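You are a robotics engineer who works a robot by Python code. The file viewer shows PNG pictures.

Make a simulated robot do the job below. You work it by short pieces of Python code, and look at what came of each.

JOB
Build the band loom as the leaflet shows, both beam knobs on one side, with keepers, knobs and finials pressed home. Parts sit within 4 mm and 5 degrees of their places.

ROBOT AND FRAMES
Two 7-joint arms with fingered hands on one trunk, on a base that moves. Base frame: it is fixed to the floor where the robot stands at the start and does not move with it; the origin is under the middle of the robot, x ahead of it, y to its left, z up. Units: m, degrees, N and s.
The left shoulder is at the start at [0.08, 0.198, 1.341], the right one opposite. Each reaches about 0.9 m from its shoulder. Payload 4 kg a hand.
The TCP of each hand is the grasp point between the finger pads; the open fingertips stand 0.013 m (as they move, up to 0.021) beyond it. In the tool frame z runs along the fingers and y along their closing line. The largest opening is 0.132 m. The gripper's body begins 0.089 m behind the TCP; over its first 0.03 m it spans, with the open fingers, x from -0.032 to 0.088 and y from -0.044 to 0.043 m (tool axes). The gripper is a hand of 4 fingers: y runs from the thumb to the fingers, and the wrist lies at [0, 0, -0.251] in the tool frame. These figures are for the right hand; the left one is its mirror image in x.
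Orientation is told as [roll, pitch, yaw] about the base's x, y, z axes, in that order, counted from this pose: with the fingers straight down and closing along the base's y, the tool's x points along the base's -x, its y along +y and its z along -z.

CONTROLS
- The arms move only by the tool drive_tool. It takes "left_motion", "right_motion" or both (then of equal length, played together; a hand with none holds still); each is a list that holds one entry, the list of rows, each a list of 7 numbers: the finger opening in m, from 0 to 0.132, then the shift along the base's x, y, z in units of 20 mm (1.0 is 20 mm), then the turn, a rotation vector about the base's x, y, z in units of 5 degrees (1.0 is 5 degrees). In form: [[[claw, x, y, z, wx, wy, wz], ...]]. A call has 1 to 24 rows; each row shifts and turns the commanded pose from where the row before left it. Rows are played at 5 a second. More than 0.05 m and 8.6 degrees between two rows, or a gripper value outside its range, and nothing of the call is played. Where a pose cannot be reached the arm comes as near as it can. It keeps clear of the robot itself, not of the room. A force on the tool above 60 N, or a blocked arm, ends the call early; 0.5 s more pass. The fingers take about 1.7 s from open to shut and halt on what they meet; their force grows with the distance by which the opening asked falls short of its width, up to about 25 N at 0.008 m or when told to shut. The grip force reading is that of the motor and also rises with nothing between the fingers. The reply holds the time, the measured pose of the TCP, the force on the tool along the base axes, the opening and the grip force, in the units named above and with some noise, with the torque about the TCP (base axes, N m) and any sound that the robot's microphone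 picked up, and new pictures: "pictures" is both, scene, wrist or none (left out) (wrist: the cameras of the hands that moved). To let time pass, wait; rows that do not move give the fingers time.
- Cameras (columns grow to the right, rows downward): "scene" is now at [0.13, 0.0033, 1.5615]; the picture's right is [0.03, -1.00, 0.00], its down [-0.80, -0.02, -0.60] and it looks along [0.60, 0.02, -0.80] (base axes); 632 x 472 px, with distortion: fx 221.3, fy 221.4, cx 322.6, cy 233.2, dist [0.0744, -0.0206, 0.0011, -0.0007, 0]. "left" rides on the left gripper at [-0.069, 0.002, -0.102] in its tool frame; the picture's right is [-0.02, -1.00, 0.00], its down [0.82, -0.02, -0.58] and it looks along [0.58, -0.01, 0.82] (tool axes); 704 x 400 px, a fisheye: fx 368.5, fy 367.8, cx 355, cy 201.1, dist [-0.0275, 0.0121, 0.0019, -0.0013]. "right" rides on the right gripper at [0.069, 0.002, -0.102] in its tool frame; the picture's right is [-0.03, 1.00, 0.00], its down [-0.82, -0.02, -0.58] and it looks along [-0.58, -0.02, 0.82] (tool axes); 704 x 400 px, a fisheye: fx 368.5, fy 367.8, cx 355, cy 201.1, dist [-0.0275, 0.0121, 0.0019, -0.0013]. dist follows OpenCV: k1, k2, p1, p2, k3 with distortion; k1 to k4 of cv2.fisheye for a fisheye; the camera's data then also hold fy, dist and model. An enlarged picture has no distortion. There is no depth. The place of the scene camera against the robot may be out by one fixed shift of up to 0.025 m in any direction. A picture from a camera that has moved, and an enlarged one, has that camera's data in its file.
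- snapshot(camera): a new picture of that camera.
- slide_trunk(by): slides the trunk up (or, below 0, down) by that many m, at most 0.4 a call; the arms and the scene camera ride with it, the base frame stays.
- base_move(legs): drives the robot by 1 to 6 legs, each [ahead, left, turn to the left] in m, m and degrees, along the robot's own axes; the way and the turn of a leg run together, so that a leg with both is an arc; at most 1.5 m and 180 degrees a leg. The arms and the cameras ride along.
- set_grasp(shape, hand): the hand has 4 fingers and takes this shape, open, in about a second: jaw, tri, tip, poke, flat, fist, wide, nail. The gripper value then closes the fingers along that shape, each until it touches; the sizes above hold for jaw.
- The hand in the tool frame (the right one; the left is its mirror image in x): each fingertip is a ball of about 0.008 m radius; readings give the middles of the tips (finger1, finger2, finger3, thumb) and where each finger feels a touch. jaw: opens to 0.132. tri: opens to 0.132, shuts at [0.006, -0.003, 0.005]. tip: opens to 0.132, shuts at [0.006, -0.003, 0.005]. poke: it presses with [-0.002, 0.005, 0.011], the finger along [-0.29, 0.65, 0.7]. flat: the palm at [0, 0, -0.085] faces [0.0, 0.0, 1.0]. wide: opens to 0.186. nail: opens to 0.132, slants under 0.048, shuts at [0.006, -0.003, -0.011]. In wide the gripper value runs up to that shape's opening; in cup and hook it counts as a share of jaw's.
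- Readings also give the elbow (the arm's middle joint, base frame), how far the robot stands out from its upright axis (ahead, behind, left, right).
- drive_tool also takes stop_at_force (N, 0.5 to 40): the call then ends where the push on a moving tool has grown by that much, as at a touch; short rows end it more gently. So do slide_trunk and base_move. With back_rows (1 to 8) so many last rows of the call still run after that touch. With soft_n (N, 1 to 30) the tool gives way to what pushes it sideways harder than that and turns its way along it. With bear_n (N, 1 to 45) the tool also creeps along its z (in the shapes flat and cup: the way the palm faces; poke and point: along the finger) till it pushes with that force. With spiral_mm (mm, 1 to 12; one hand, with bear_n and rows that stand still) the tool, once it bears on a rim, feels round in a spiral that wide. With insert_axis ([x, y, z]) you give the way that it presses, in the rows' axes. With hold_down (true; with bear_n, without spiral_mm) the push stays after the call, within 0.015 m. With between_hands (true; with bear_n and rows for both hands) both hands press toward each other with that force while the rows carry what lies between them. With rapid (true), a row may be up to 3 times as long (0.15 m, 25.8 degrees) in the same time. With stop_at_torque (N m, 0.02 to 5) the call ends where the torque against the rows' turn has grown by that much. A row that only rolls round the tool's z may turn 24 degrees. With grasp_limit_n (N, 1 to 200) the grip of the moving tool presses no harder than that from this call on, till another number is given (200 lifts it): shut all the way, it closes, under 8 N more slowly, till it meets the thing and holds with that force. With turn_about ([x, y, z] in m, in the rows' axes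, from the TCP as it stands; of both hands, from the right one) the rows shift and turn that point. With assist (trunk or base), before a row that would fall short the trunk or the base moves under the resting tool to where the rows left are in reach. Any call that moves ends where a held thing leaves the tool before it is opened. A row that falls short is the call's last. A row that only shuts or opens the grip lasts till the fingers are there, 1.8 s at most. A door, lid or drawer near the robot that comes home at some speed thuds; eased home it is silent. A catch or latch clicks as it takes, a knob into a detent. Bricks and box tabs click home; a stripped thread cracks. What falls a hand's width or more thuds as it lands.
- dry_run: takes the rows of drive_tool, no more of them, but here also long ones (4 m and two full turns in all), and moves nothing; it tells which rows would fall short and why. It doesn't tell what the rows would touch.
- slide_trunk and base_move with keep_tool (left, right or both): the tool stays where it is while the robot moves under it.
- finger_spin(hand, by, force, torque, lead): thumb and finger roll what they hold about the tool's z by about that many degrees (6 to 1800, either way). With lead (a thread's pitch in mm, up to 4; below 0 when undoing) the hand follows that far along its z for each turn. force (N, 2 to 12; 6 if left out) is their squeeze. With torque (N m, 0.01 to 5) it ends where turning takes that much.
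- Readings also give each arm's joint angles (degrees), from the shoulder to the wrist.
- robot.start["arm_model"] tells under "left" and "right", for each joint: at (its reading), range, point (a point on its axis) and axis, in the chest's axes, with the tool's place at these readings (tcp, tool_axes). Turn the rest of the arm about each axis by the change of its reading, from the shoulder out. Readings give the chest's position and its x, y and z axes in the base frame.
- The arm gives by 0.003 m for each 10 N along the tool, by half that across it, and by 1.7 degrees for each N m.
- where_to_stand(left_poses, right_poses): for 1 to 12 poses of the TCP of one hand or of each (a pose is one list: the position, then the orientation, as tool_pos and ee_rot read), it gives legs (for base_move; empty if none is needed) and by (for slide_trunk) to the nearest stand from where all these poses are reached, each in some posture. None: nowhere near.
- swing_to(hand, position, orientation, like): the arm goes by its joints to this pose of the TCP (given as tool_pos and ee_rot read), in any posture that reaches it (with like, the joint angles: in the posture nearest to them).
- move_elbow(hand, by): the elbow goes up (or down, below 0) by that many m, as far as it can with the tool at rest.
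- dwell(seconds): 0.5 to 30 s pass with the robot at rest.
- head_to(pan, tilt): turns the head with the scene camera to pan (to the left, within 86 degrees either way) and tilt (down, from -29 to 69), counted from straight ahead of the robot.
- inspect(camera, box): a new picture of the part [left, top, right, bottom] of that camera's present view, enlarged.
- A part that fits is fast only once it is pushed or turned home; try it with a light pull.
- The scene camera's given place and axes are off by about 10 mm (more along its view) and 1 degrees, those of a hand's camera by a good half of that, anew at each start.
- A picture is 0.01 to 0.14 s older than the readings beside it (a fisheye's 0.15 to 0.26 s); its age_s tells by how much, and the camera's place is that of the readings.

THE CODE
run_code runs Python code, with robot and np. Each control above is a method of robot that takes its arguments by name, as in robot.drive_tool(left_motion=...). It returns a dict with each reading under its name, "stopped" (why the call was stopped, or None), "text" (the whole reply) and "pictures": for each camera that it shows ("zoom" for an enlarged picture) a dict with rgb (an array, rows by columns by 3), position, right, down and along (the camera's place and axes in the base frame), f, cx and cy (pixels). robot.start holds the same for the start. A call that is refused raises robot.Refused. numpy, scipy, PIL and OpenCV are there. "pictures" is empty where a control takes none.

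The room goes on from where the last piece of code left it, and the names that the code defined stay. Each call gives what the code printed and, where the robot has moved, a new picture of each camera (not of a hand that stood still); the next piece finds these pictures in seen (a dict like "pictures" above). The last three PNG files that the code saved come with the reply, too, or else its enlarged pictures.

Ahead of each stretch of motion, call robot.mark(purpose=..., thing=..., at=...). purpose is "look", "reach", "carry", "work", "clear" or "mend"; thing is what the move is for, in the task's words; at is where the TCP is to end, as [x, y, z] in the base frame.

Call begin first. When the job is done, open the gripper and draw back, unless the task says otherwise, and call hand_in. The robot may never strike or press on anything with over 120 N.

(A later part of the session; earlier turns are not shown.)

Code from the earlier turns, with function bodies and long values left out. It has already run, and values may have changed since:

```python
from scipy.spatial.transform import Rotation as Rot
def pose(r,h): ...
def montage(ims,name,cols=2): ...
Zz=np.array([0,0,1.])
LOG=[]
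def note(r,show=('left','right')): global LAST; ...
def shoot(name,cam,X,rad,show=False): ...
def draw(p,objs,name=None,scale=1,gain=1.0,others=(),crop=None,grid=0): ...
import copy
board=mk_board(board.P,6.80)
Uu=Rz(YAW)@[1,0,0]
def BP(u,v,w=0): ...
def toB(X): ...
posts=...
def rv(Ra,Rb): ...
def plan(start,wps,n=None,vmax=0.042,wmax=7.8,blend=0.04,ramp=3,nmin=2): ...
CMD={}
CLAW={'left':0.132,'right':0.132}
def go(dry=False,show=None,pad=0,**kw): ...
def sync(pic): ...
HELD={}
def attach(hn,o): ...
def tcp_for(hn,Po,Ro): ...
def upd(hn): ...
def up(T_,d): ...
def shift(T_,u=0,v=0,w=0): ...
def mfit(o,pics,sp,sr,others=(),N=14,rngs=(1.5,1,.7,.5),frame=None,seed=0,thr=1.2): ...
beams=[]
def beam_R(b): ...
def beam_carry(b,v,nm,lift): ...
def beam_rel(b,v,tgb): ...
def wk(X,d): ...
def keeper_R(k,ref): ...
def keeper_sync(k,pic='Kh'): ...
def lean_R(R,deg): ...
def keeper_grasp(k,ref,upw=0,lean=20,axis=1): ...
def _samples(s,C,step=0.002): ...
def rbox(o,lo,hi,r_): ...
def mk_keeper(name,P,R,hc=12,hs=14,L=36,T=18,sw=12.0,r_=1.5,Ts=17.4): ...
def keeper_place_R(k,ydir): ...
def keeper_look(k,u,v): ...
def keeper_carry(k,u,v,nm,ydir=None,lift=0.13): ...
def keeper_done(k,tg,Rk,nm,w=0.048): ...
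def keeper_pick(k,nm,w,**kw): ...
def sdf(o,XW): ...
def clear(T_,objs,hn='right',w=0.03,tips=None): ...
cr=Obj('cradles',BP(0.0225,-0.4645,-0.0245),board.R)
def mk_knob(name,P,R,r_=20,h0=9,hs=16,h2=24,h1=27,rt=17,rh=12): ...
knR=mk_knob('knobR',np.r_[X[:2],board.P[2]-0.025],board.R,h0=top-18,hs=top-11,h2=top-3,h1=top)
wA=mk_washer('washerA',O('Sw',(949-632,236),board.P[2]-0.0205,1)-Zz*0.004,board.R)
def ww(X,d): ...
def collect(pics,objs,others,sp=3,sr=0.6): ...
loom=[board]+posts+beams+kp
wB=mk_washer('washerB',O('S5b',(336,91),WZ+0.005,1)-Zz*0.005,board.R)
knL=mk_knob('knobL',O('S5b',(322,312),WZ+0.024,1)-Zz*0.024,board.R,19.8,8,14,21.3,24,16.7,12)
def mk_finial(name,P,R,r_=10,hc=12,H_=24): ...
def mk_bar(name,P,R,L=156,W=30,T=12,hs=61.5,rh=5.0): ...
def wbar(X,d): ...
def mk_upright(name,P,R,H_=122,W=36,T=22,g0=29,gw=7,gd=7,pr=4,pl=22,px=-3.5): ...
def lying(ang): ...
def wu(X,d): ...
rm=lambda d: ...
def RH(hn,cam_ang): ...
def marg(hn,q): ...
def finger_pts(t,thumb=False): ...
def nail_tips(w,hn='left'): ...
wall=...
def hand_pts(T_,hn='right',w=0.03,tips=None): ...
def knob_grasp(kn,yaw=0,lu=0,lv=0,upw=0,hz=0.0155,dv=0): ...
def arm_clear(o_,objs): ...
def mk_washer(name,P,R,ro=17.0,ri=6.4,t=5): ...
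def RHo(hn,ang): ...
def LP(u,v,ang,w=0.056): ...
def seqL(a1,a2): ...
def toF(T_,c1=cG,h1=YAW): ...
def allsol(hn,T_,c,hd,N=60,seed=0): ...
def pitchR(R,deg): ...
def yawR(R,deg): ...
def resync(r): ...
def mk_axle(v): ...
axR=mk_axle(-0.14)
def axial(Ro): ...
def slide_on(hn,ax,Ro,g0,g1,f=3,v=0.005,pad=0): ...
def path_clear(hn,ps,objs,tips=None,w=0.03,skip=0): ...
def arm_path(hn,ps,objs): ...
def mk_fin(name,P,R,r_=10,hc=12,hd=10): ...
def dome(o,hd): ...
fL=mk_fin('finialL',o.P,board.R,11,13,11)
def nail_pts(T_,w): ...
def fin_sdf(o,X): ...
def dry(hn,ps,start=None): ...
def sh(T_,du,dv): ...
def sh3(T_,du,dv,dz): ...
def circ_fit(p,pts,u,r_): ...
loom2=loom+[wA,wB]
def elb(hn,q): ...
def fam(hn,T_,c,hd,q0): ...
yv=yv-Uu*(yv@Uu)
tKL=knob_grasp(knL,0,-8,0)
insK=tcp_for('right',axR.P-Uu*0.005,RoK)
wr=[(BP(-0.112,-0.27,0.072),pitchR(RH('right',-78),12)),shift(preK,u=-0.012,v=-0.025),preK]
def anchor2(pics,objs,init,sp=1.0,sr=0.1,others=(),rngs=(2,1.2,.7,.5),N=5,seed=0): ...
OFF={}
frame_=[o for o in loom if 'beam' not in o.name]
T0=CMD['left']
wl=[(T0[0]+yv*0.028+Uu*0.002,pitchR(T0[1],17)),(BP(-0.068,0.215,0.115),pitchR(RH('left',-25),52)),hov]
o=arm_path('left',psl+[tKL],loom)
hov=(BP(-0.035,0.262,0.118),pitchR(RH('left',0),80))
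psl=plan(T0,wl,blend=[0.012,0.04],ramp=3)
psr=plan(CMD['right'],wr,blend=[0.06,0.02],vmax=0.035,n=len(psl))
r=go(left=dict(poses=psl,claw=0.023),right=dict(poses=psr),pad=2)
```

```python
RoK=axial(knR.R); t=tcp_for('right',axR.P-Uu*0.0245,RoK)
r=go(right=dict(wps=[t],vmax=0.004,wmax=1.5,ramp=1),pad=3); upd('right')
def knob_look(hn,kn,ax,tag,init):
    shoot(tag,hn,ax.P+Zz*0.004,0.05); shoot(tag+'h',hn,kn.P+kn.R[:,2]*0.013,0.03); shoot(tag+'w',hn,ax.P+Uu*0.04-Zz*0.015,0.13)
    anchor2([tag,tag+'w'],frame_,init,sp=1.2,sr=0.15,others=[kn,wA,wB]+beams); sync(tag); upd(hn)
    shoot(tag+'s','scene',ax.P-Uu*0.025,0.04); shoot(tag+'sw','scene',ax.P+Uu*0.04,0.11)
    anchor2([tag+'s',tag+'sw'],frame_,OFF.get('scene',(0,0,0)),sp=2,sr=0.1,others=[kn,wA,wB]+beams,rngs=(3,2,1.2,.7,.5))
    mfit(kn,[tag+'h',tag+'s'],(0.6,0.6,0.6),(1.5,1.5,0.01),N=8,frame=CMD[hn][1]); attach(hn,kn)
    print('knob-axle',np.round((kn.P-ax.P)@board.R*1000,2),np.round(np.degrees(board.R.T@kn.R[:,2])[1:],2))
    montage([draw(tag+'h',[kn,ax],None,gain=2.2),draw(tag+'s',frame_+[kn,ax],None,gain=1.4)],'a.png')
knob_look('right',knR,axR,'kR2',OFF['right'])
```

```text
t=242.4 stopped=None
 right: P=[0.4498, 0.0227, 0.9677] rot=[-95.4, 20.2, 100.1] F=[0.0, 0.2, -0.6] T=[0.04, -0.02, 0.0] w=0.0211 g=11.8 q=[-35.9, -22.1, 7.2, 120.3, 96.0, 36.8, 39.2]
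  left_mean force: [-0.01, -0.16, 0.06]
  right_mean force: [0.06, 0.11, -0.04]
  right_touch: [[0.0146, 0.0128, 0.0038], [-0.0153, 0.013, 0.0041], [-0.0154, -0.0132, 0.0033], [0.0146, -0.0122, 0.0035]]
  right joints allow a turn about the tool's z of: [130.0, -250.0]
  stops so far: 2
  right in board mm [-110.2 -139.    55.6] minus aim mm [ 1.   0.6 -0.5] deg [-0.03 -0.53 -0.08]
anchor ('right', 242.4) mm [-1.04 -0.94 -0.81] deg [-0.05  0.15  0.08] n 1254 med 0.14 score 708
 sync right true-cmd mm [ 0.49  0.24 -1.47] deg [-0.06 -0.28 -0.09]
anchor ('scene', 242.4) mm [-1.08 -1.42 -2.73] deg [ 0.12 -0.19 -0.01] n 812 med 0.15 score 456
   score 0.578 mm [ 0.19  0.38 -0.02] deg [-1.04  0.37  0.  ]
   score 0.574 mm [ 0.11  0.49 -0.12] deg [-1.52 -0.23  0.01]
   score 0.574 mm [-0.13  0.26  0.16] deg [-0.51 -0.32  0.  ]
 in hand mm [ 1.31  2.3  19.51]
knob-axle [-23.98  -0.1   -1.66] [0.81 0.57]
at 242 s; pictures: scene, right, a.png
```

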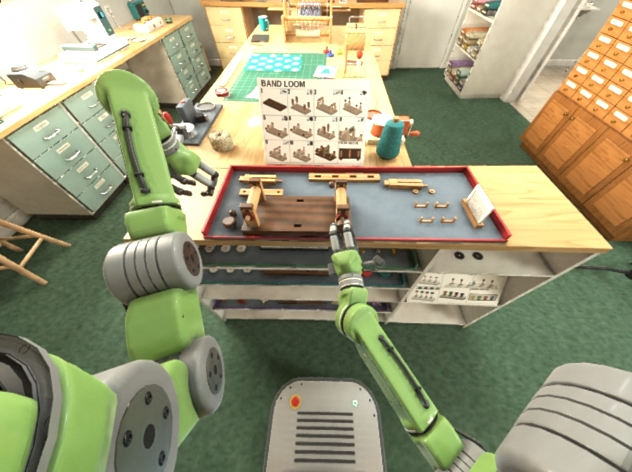

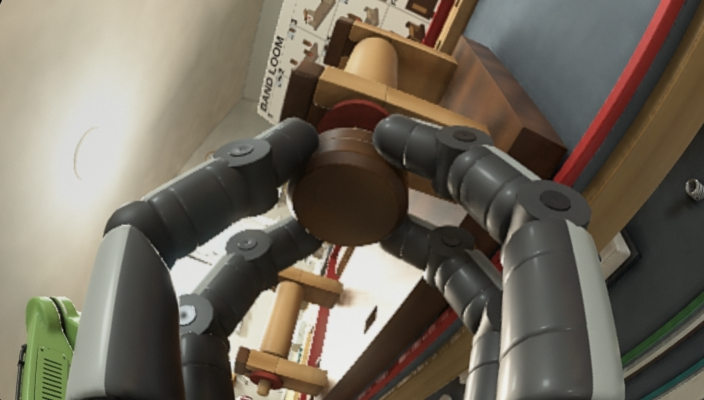

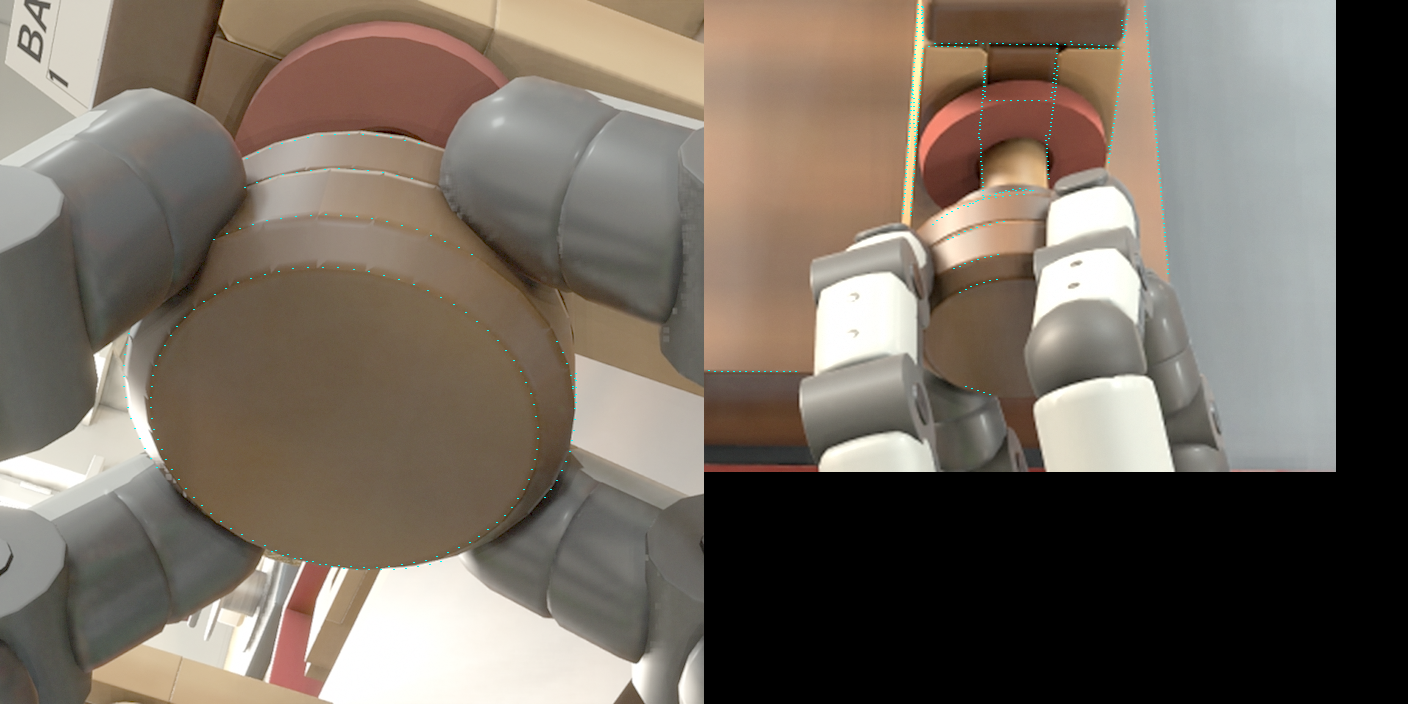

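```python
o,p_,r_=HELD['right']; HELD['right']=(o,np.array([0.0011,0.0021,0.0196]),r_); upd('right')
robot.mark(purpose='work',thing='knob',at=list(map(float,tcp_for('right',axR.P-Uu*0.005,RoK)[0])))
RoK=Rot.from_rotvec(0.5*rv(knR.R,axial(knR.R))).as_matrix()@knR.R
r=slide_on('right',axR,RoK,0.023,0.0055,f=3,v=0.003,pad=2)
knob_look('right',knR,axR,'kR3',OFF['right'])
```

```text
t=244.9 stopped=None
 right: P=[0.4676, 0.0251, 0.9704] rot=[-95.6, 20.3, 100.2] F=[-0.4, 0.4, 0.4] T=[0.0, -0.01, 0.01] w=0.0205 g=11.8 q=[-33.2, -20.0, 8.1, 117.9, 99.9, 33.6, 37.3]
  left_mean force: [-0.2, 0.07, -0.17]
  right_mean force: [-0.09, -0.05, -0.57]
  right_touch: [[0.0157, 0.0132, 0.0032], [-0.0155, 0.0129, 0.0039], [-0.0154, -0.0131, 0.0044], [0.0149, -0.0119, 0.0036]]
  right joints allow a turn about the tool's z of: [130.0, -260.0]
  heard: snap
  stops so far: 2
  right in board mm [ -92.2 -138.8   58.3] minus aim mm [0.  1.  2.3] deg [-0.05 -0.16 -0.22]
 off [-5.5  0.   0. ]
anchor ('right', 244.9) mm [ 1.07 -0.52 -2.13] deg [-0.02  0.32  0.19] n 1300 med 0.23 score 556
 sync right true-cmd mm [0.1  0.48 0.42] deg [-0.1   0.16  0.01]
anchor ('scene', 244.9) mm [-0.89 -3.62 -1.26] deg [ 0.2  -0.11  0.13] n 692 med 0.16 score 356
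   score 0.562 mm [ 0.15  0.34 -0.15] deg [-0.84 -0.3   0.  ]
   score 0.558 mm [-0.4   0.27  0.21] deg [-0.71 -0.92 -0.  ]
   score 0.555 mm [ 0.26  0.12 -0.09] deg [-0.3   0.15  0.01]
 in hand mm [ 1.25  2.44 19.45]
knob-axle [-5.5   0.21  0.08] [0.41 1.34]
at 245 s; pictures: scene, right, a.png
```

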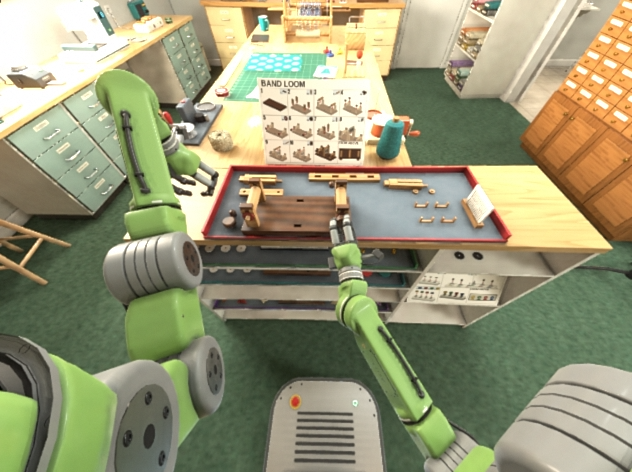

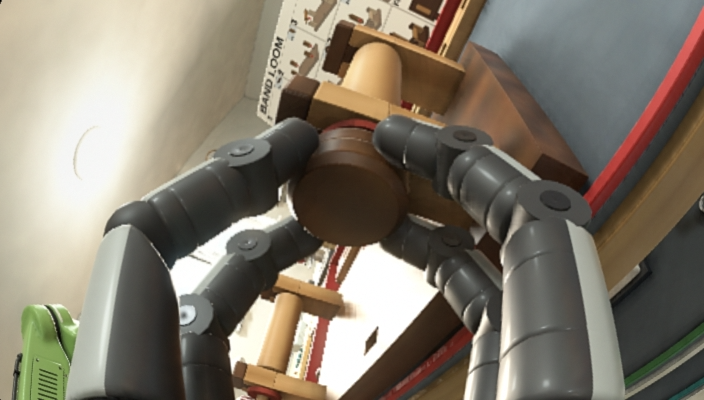

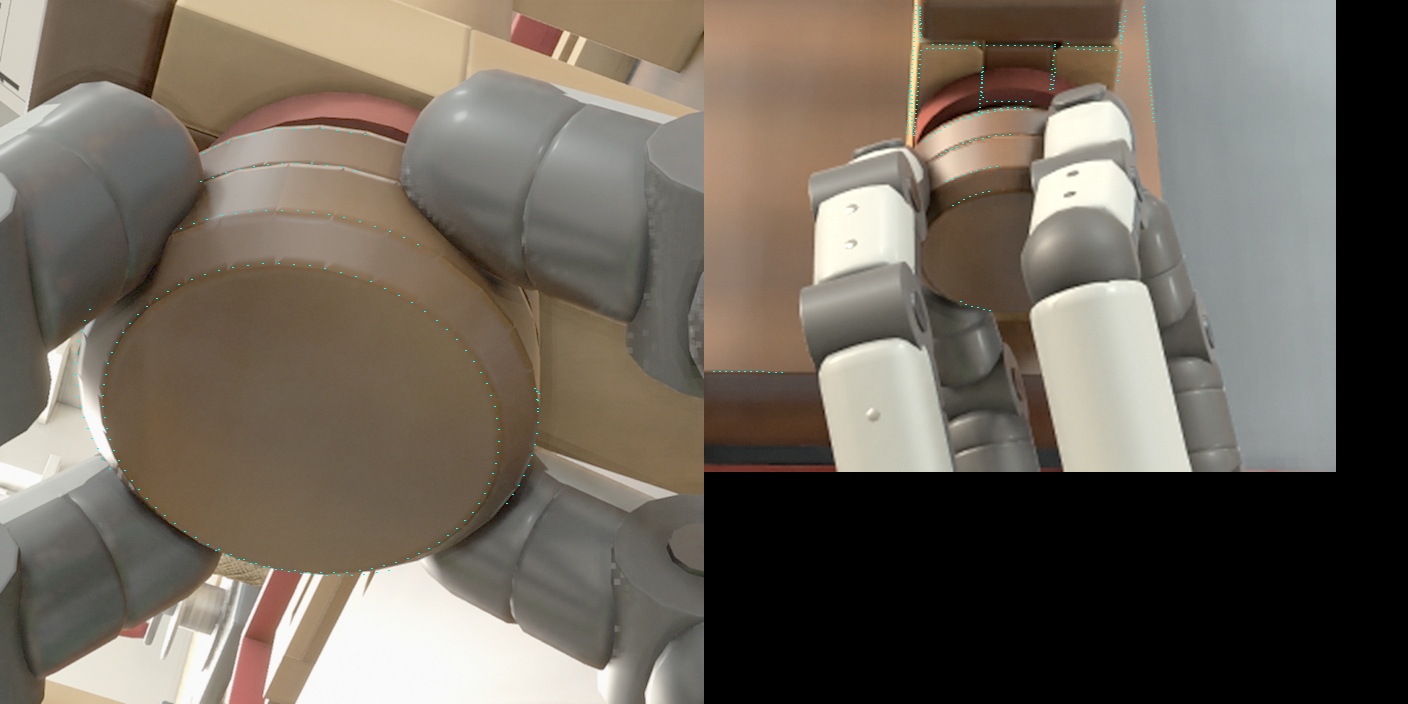

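```python
r=go(right=dict(poses=[shift(CMD['right'],u=d) for d in(0.0012,0.0024,0.003,0.003)]),stop_at_force=4); upd('right')
shoot('kR4','scene',BP(-0.03,-0.14,0.056),0.08); shoot('kR4r','right',BP(-0.02,-0.14,0.05),0.075)
draw('kR4',frame_,'a.png',gain=1.3); draw('kR4r',frame_,'b.png',gain=1.8)
```

```text
t=246.2 stopped=None
 right: P=[0.4703, 0.0249, 0.9705] rot=[-95.7, 20.3, 100.3] F=[-1.4, 0.0, 0.9] T=[0.02, -0.02, -0.06] w=0.0205 g=12.0 q=[-32.9, -19.7, 8.1, 117.6, 100.2, 33.2, 37.4]
  right_touch: [[0.0145, 0.013, 0.0031], [-0.0148, 0.0125, 0.0039], [-0.0154, -0.0129, 0.0035], [0.015, -0.0118, 0.0037]]
  right joints allow a turn about the tool's z of: [130.0, -260.0]
  stops so far: 2
  right in board mm [ -89.6 -139.3   58.4] minus aim mm [-0.4 -0.   1.9] deg [ 0.06 -0.41 -0.1 ]
at 246 s; pictures: scene, a.png, b.png
```

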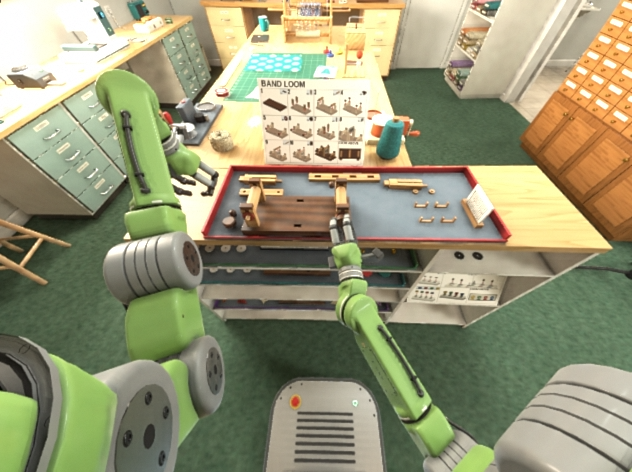

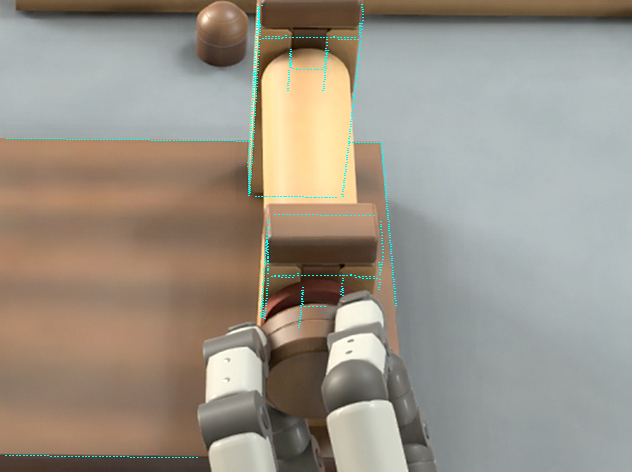

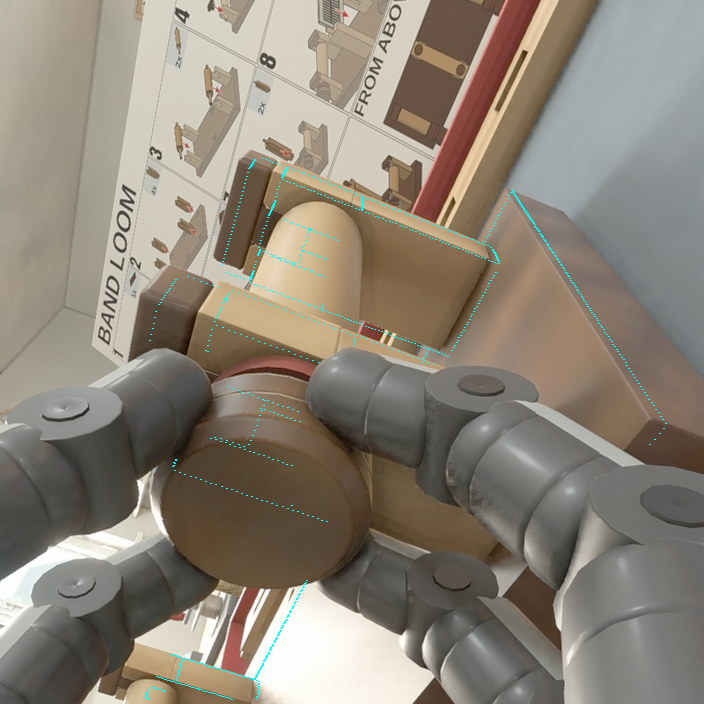

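```python
shoot('b0','scene',BP(0.045,-0.14,0.06),0.03)
r=go(right=dict(poses=[shift(CMD['right'],u=-d) for d in(0.002,0.004,0.0052,0.0052,0.0052)]),stop_at_force=3); upd('right')
shoot('b1','scene',BP(0.045,-0.14,0.06),0.03)
shoot('kR5r','right',BP(-0.02,-0.14,0.05),0.075); shoot('kR5w','right',BP(0.0,-0.1,0.0),0.15); anchor2(['kR5r','kR5w'],[board],OFF['right'],others=loom2+[knR]); sync('kR5r'); upd('right')
print(np.round(toB(knR.P)*1000,1))
montage([draw('b0',[],None,gain=1.2),draw('b1',[],None,gain=1.2)],'a.png'); draw('kR5r',loom2,'b.png',gain=1.8,others=[knR])
```

```text
t=247.7 stopped=None
 right: P=[0.465, 0.0236, 0.9694] rot=[-95.6, 20.3, 100.3] F=[-0.4, -0.5, -0.6] T=[-0.02, 0.04, 0.04] w=0.0205 g=12.8 q=[-33.6, -20.4, 8.1, 118.3, 99.3, 34.0, 37.7]
  left_mean force: [-0.35, 0.44, -0.03]
  right_mean force: [-0.04, 0.01, -0.65]
  right_touch: [[0.0147, 0.0132, 0.0028], [-0.0152, 0.0132, 0.0043], [-0.0155, -0.0132, 0.0038], [0.0148, -0.0129, 0.0037]]
  right joints allow a turn about the tool's z of: [130.0, -250.0]
  stops so far: 2
  right in board mm [ -95.  -140.    57.3] minus aim mm [-0.6 -0.7  0.8] deg [ 0.05 -0.32 -0.13]
anchor ('right', 247.7) mm [ 1.46  0.11 -2.53] deg [-0.02  0.09 -0.09] n 455 med 0.07 score 319
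 sync right true-cmd mm [-0.42  0.63 -0.64] deg [-0.05 -0.2  -0.19]
[ -75.1 -138.8   55.7]
at 248 s; pictures: scene, right, a.png, b.png
```

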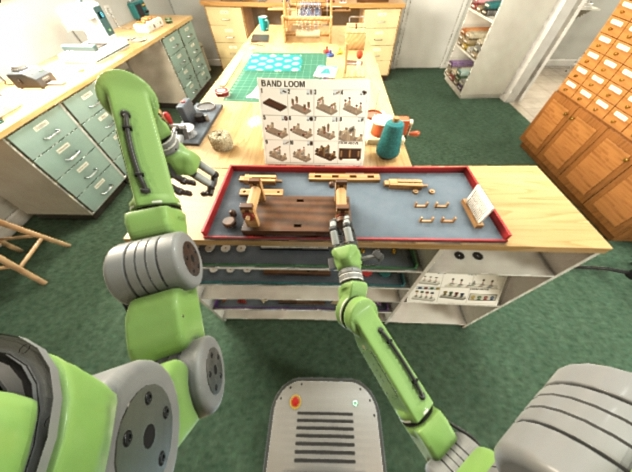

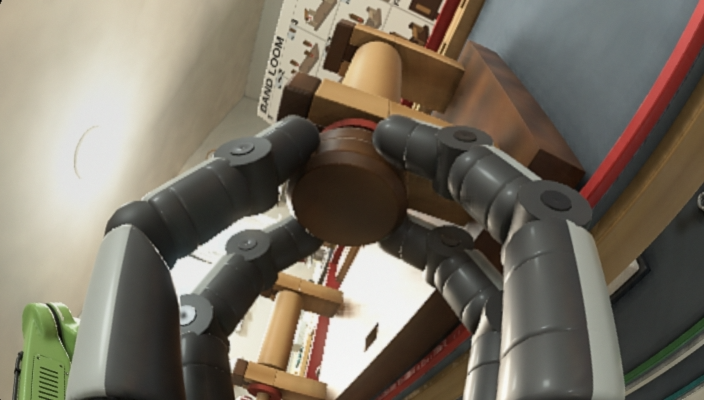

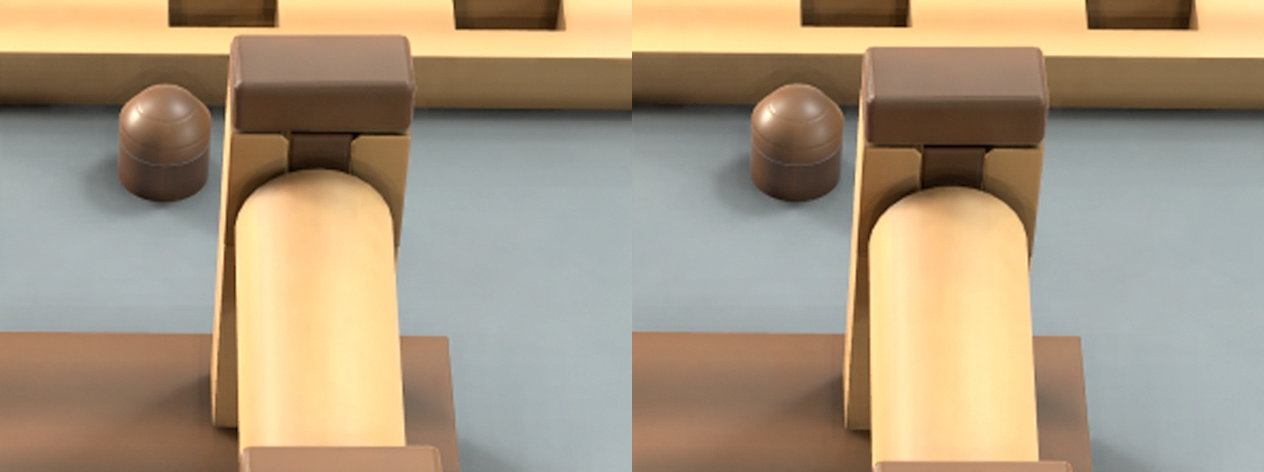

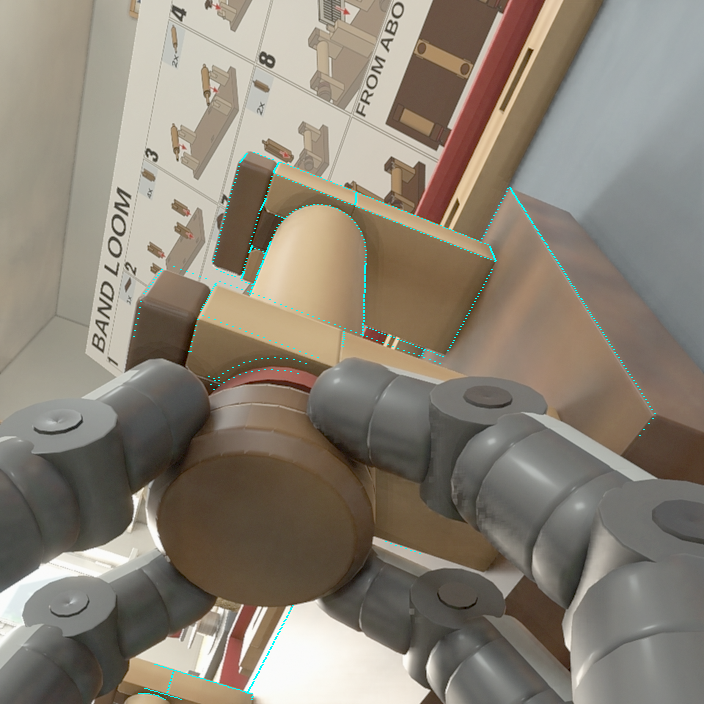

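```python
b2=copy.copy(beams[1]); mfit(b2,['kR5r'],(2,0.3,0.3),(0.01,0.01,0.01),others=frame_+[knR],N=8); print('beam',np.round(toB(b2.P)*1000,1))
shoot('kR5h','right',BP(-0.07,-0.15,0.056),0.025)
w2=copy.copy(wA); w2.P=wA.P-Uu*0.002; mfit(w2,['kR5h'],(2,0.3,0.3),(0.01,0.01,0.01),others=[knR],N=8); print('washer front face',np.round(toB(w2.P)*1000,1))
for q in posts[2:]:
    q2=copy.copy(q); mfit(q2,['kR5r'],(0.3,0.3,0.1),(1,1.5,0.5),others=loom2+[knR] if False else [o for o in loom2 if o is not q]+[knR],N=6); print(q.name,np.round(np.degrees(board.R.T@q2.R[:,2])[:2],2))
draw('kR5h',[w2,knR,posts[3]],'a.png',gain=2)
```

```text
score 0.811 mm [ 0.53  0.1  -0.31] deg [-0.01 -0.    0.  ]
   score 0.811 mm [ 0.17  0.03 -0.3 ] deg [ 0.  0. -0.]
   score 0.81 mm [-0.27 -0.05 -0.3 ] deg [0. 0. 0.]
beam [   0.5 -139.9   55.7]
   score 0.711 mm [-1.98 -0.1  -0.33] deg [-0.01 -0.   -0.  ]
   score 0.636 mm [-1.68  0.07 -0.15] deg [-0. -0. -0.]
   score 0.636 mm [-1.93 -0.03 -0.15] deg [0. 0. 0.]
washer front face [ -72.  -139.7   55.8]
   score 0.641 mm [ 0.34 -0.05 -0.02] deg [ 0.39 -1.28 -0.16]
   score 0.641 mm [-0.32 -0.22 -0.09] deg [ 0.34 -1.25 -0.19]
   score 0.635 mm [ 0.02 -0.17  0.02] deg [-0.36  1.74 -0.18]
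post3 [-1.29 -0.39]
   score 0.816 mm [ 0.3   0.19 -0.05] deg [-0.49 -0.4   0.06]
   score 0.814 mm [ 0.19  0.09 -0.06] deg [-0.53 -0.45  0.12]
   score 0.812 mm [ 0.01  0.09 -0.02] deg [-0.41 -0.51  0.07]
post4 [-0.4   0.49]
at 248 s; pictures: a.png
```

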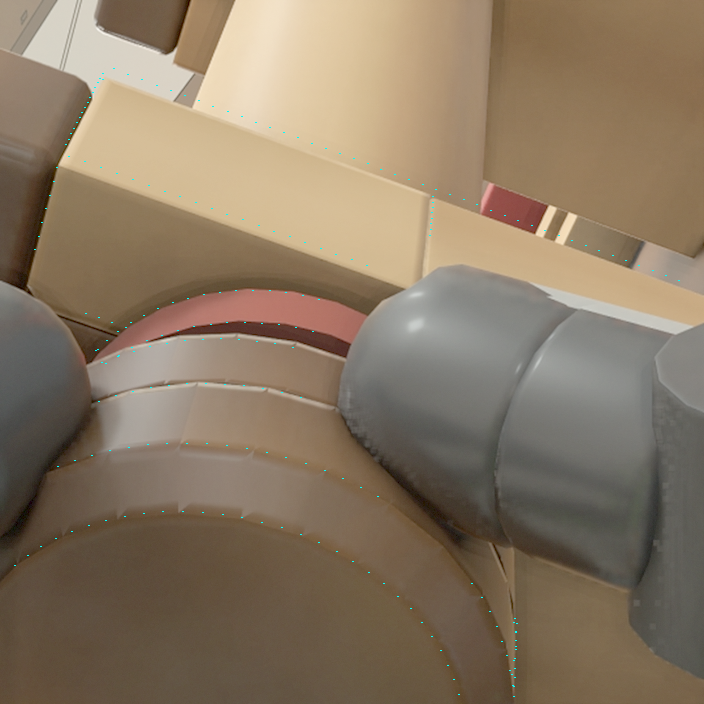

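```python
shoot('kL0','left',knL.P+Zz*0.012,0.06); shoot('kL0w','left',BP(0.0,0.16,0.02),0.13)
anchor2(['kL0','kL0w'],frame_,(0,0,0),sp=1.5,others=beams+[wB],rngs=(3,2,1.2,.7,.5)); sync('kL0')
knL.P=BP(-0.0367,0.225,-0.026); mfit(knL,['kL0','wB1k'],(1.5,1.5,1.5),(0.01,)*3,N=8); print('knL',np.round(toB(knL.P)*1000,1))
fL.P=BP(0.011,0.228,-0.0262); mfit(fL,['kL0'],(2,2,0.01),(0.01,)*3,N=10); print('fL',np.round(toB(fL.P)*1000,1))
draw('kL0',[knL,fL,board],'a.png',gain=1.8)
robot.mark(purpose='reach',thing='second knob',at=list(map(float,tKL[0])))
r=note(robot.set_grasp(shape='jaw',hand='left'),('left',)); CLAW['left']=0.132
```

```text
anchor ('left', 247.7) mm [-0.93  1.6  -0.44] deg [-0.03 -0.   -0.04] n 600 med 0.13 score 384
 sync left true-cmd mm [2.43 2.53 3.27] deg [ 0.2  -0.03 -0.24]
   score 0.622 mm [-0.71  0.36  0.68] deg [-0.  0. -0.]
   score 0.62 mm [-0.72  0.36  0.68] deg [0. 0. 0.]
   score 0.616 mm [-0.68  0.44  0.72] deg [-0.    0.01  0.01]
knL [-37.4 225.4 -25.3]
   score 0.682 mm [-2.82  0.08  0.01] deg [ 0.01 -0.01  0.01]
   score 0.67 mm [-2.88  0.05 -0.  ] deg [0. 0. 0.]
   score 0.666 mm [-2.87  0.06  0.  ] deg [ 0.   -0.01 -0.  ]
fL [  8.2 228.1 -26.2]
t=248.9 stopped=None
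 left: P=[0.4783, 0.432, 1.0322] rot=[0.2, -9.9, 6.6] F=[0.6, -0.2, -0.3] T=[-0.01, 0.0, 0.03] w=0.1271 g=0.2 q=[19.6, 23.1, 80.2, 19.5, 64.4, -149.0, 133.0]
  right_touch: [[0.0155, 0.0131, 0.0026], [-0.0154, 0.0143, 0.0032], [-0.0152, -0.0132, 0.0046], [0.0148, -0.0122, 0.0041]]
  stops so far: 2
at 249 s; pictures: scene, left, a.png
```

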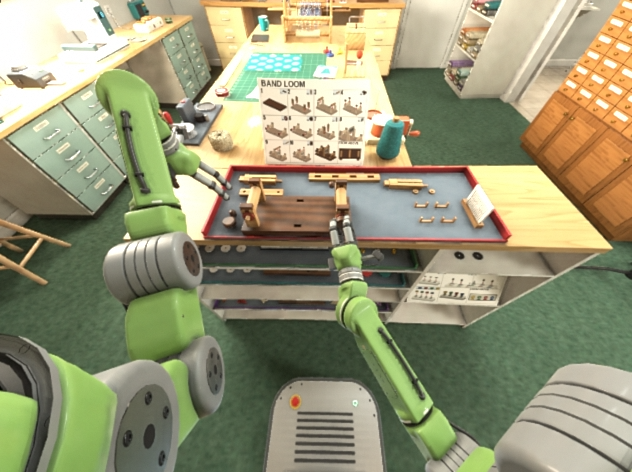

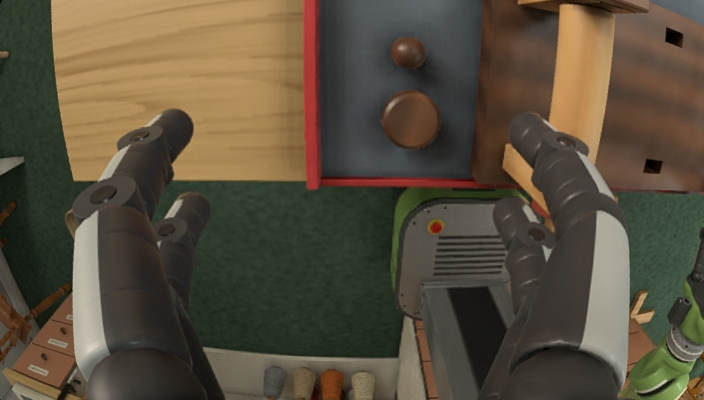

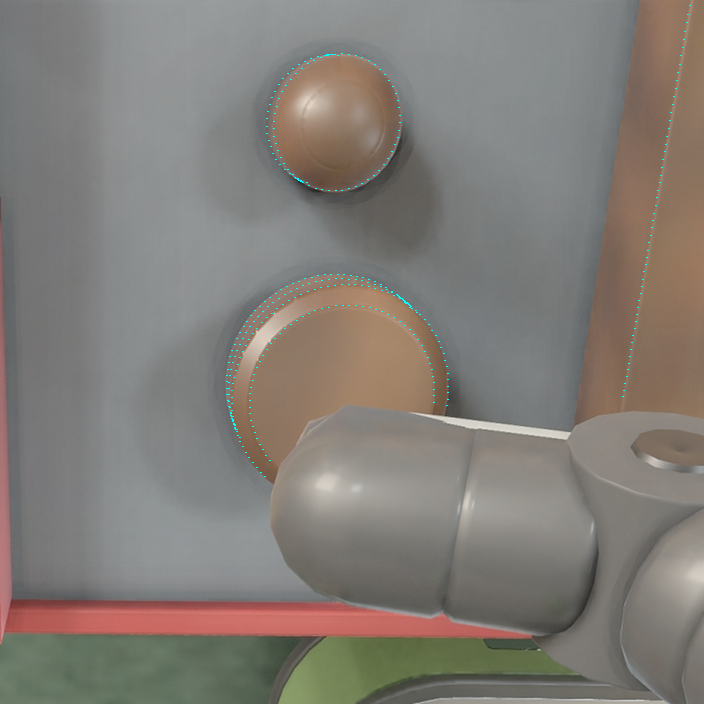

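```python
tKL=knob_grasp(knL,0,-6,0)
print(clear(tKL,loom2+[fL,wall],'left',0.031))
T0=CMD['right']; T1=shift(T0,u=0.0012)
waitR=(BP(-0.05,-0.38,0.075),pitchR(RH('right',-90),40))
psr=[T1,T1,T1]+plan(T1,[shift(T1,u=-0.042),(BP(-0.125,-0.25,0.07),pitchR(RH('right',-80),12)),waitR],blend=[0.012,0.06])
clr=[0.0]+[0.036]*(len(psr)-1)
psl=plan(CMD['left'],[up(tKL,0.075),up(tKL,0.03)],n=len(psr)-3,blend=0.03); psl=[CMD['left']]*3+psl
knR.P=axR.P-Uu*0.007
print(len(psr),path_clear('right',psr,loom2+[knR,wall,cr],w=0.036,skip=3)); arm_path('right',psr,loom); print(dry('right',psr))
ws=[max(0.031,0.127-0.0155*i) for i in range(len(psl))]
print([(i,clear(p,loom2,'left',w)) for i,(p,w) in enumerate(zip(psl,ws))][::2]); arm_path('left',psl+[tKL],loom); print(dry('left',psl+[tKL]))
```

```text
{'board': 5.3, 'post2': 10.7, 'beam1': 11.3, 'k3': 24.1, 'washerB': 20.1, 'finialL': 15.4, 'wall': 16.9}
14 {'board': (20.2, 3), 'post4': (16.7, 3), 'beam2': (15.7, 3), 'k4': (22.7, 3), 'washerA': (15.3, 3), 'knobR': (2.3, 3), 'wall': (22.7, 3)}
 worst 0.2 min margin 4 arm clear 197 end q [ 15. -13.  47. 104. 157. 108. -45.] max dq 19.0
every row is in reach
[(0, {}), (2, {}), (4, {}), (6, {}), (8, {'k3': 28.9}), (10, {'post2': 15.7, 'beam1': 16.9, 'k3': 12.3, 'washerB': 25.8}), (12, {'board': 26.1, 'post2': 10.7, 'beam1': 6.2, 'k3': 11.8, 'washerB': 21.3})]
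 worst 0.1 min margin 5 arm clear 83 end q [  14.   28.   60.   17.   56. -145.  134.] max dq 5.0
every row is in reach
at 249 s; pictures: scene
```

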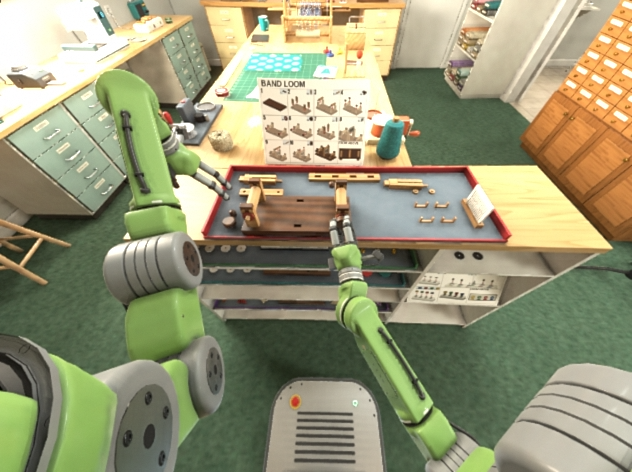

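```python
waitR=(BP(-0.03,-0.38,0.085),yawR(pitchR(RH('right',-100),50),-12))
psr=[T1,T1,T1]+plan(T1,[shift(T1,u=-0.042),(BP(-0.12,-0.25,0.07),pitchR(RH('right',-80),14)),waitR],blend=[0.012,0.06])
clr=[0.0]+[0.042]*(len(psr)-1)
psl=[CMD['left']]*3+plan(CMD['left'],[up(tKL,0.075),up(tKL,0.03)],n=len(psr)-3,blend=0.03)
arm_path('right',psr,loom); d_=dry('right',psr); print(d_)
if d_.startswith('every'):
    HELD.pop('right'); robot.mark(purpose='reach',thing='second knob',at=list(map(float,tKL[0])))
    r=go(right=dict(poses=psr,claw=clr),left=dict(poses=psl,claw=0.031),pad=2,grasp_limit_n=12)
    shoot('kL1','left',knL.P+Zz*0.012,0.04); shoot('kL1w','left',BP(0.0,0.19,0.0),0.09)
    anchor2(['kL1','kL1w'],[board,fL,knL],OFF['left'],sp=1.5,others=loom2); sync('kL1')
    k2=copy.copy(knL); mfit(k2,['kL1'],(1,1,1),(0.01,)*3,N=6); print(np.round((CMD['left'][0]-tKL[0])@board.R*1000,2))
    draw('kL1',[knL,fL,board],'a.png',gain=1.8)
    shoot('sK2','scene',BP(-0.05,-0.14,0.05),0.07); draw('sK2',[],'b.png',gain=1.3)
```

```text
worst 0.2 min margin 17 arm clear 197 end q [  7.  -3.  52.  91. 133. 125. -31.] max dq 20.0
every row is in reach
t=253.5 stopped=None
 left: P=[0.4795, 0.393, 0.9365] rot=[-0.3, 5.8, 7.0] F=[0.1, -0.3, -0.3] T=[0.05, -0.01, 0.0] w=0.031 g=0.0 q=[13.8, 29.1, 64.7, 14.3, 61.0, -150.4, 138.5]
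 right: P=[0.5586, -0.2078, 1.0005] rot=[-39.9, -6.3, 76.7] F=[0.4, -0.2, -0.4] T=[0.05, 0.0, 0.01] w=0.0431 g=0.1 q=[7.5, -1.1, 49.2, 93.9, 131.7, 127.2, -32.3]
  left_mean force: [-0.03, 0.04, 0.17]
  right_mean force: [-0.03, 0.14, 0.46]
  left joints allow a turn about the tool's z of: [320.0, -40.0]
  right joints allow a turn about the tool's z of: [210.0, -150.0]
  stops so far: 2
  left in board mm [-36.8 225.1  24.4] minus aim mm [ 0.1 -0.2 -0.3] deg [-0.3  -0.2   0.23]
  right in board mm [ -29.5 -380.8   88.4] minus aim mm [ 0.5 -0.8  3.4] deg [-0.21 -0.27 -0.45]
anchor ('left', 253.5) mm [ 0.96  1.25 -1.07] deg [-0.1   0.04  0.08] n 484 med 0.15 score 285
 sync left true-cmd mm [ 0.46 -0.29  0.1 ] deg [-0.4  -0.1   0.33]
   score 0.719 mm [0.08 0.   0.19] deg [-0. -0.  0.]
   score 0.716 mm [0.1  0.01 0.23] deg [ 0.01 -0.    0.  ]
   score 0.716 mm [0.09 0.   0.19] deg [-0.01 -0.    0.  ]
[ 0.46 -0.29 30.1 ]
at 254 s; pictures: scene, right, left, a.png, b.png
```

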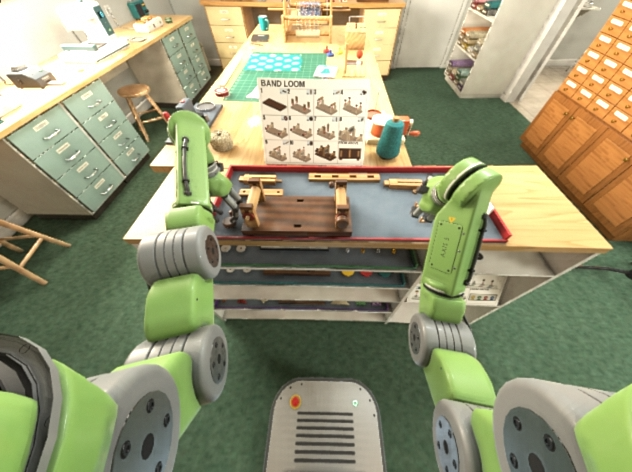

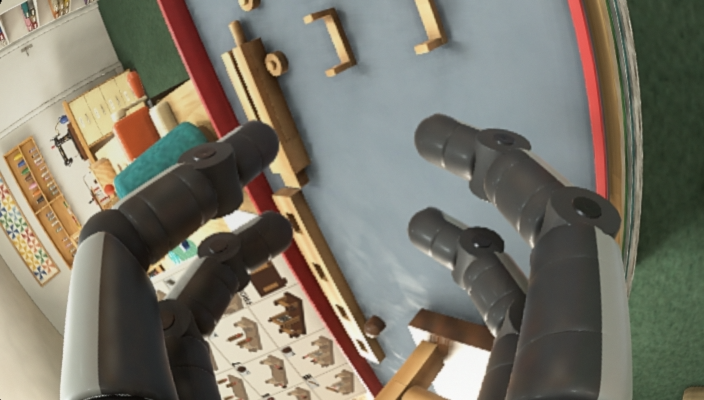

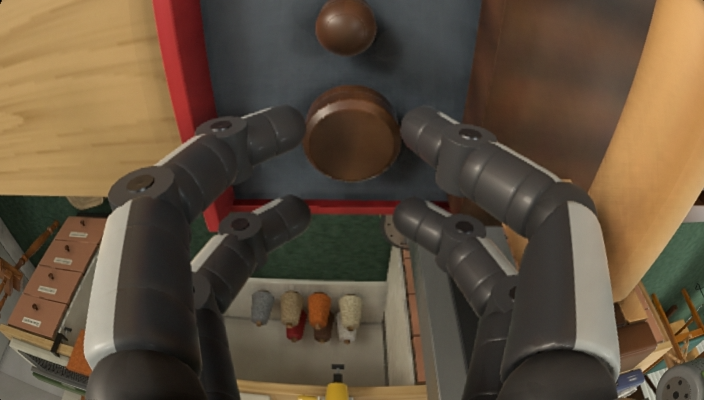

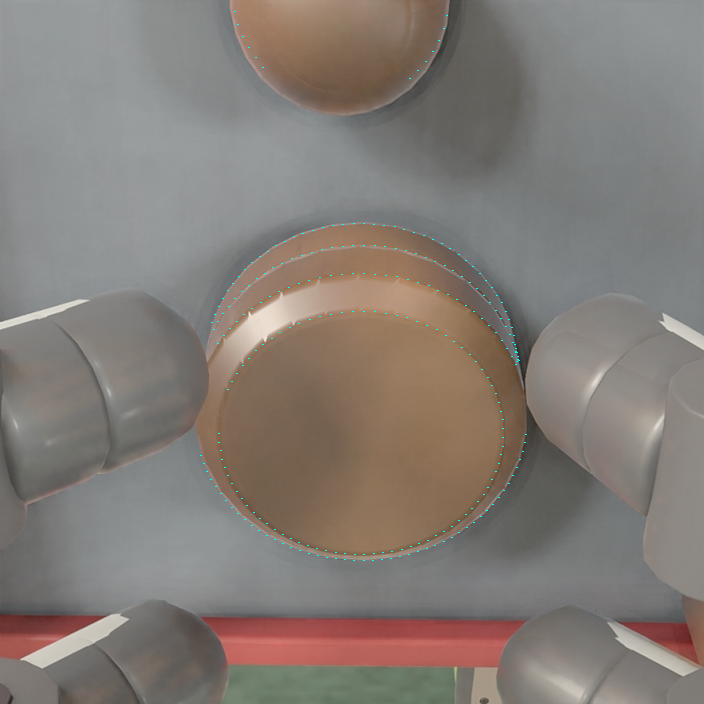

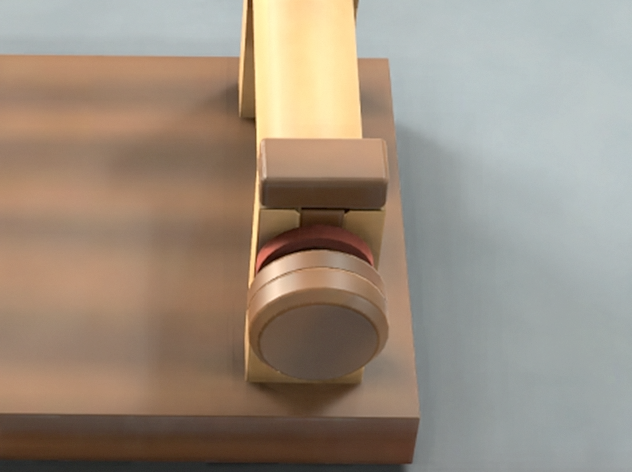

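```python
ps=plan(CMD['left'],[tKL],vmax=0.012,ramp=2)
r=go(left=dict(poses=ps+[ps[-1]]*4,claw=[0.031]*(len(ps)+1)+[0.0]*3),grasp_limit_n=12)
print(r['left_fingertips'])
shoot('kL2','left',knL.P+Zz*0.014,0.03); shoot('kL2w','left',BP(0.0,0.19,0.0),0.09)
anchor2(['kL2w'],[board,fL],OFF['left'],sp=1.0,others=loom2+[knL]); sync('kL2')
mfit(knL,['kL2'],(1,1,0.7),(1.5,1.5,0.01),N=10); attach('left',knL); print(np.round(toB(knL.P)*1000,1))
draw('kL2',[knL],'a.png',gain=2)
```

```text
t=256.1 stopped=None
 left: P=[0.4788, 0.3919, 0.9052] rot=[0.2, 6.2, 6.6] F=[0.0, -0.3, -0.2] T=[0.03, 0.01, 0.01] w=0.0193 g=12.5 q=[13.5, 27.0, 60.7, 18.4, 57.1, -146.3, 134.7]
  left_mean force: [-0.02, -0.04, 0.12]
  left_touch: [[-0.015, 0.0129, 0.0047], [0.016, 0.0112, 0.0063], [0.0144, -0.013, 0.0042], [-0.0166, -0.0111, 0.0027]]
  right_mean force: [0.14, -0.33, -0.11]
  left joints allow a turn about the tool's z of: [320.0, -40.0]
  stops so far: 2
  left in board mm [-37.6 224.1  -6.9] minus aim mm [-0.7 -1.3 -1.6] deg [ 0.2   0.2  -0.22]
[[-0.0182, 0.0166, 0.0043], [0.0177, 0.0119, 0.003], [0.018, -0.0163, 0.0044], [-0.0197, -0.0126, 0.0029]]
anchor ('left', 256.1) mm [ 0.52 -0.47  0.13] deg [-0.03  0.01 -0.  ] n 91 med 0.04 score 72
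 sync left true-cmd mm [ 0.43 -0.45  0.18] deg [ 0.15  0.19 -0.22]
   score 0.559 mm [-0.32 -0.37  1.72] deg [0.17 0.62 0.  ]
   score 0.553 mm [-0.42 -0.48  1.59] deg [-0.2   0.91 -0.  ]
   score 0.54 mm [-0.25 -0.58  1.63] deg [-0.55  0.78  0.01]
 in hand mm [-0.77  0.03 18.45]
[-37.7 225.  -23.6]
at 256 s; pictures: scene, left, a.png
```

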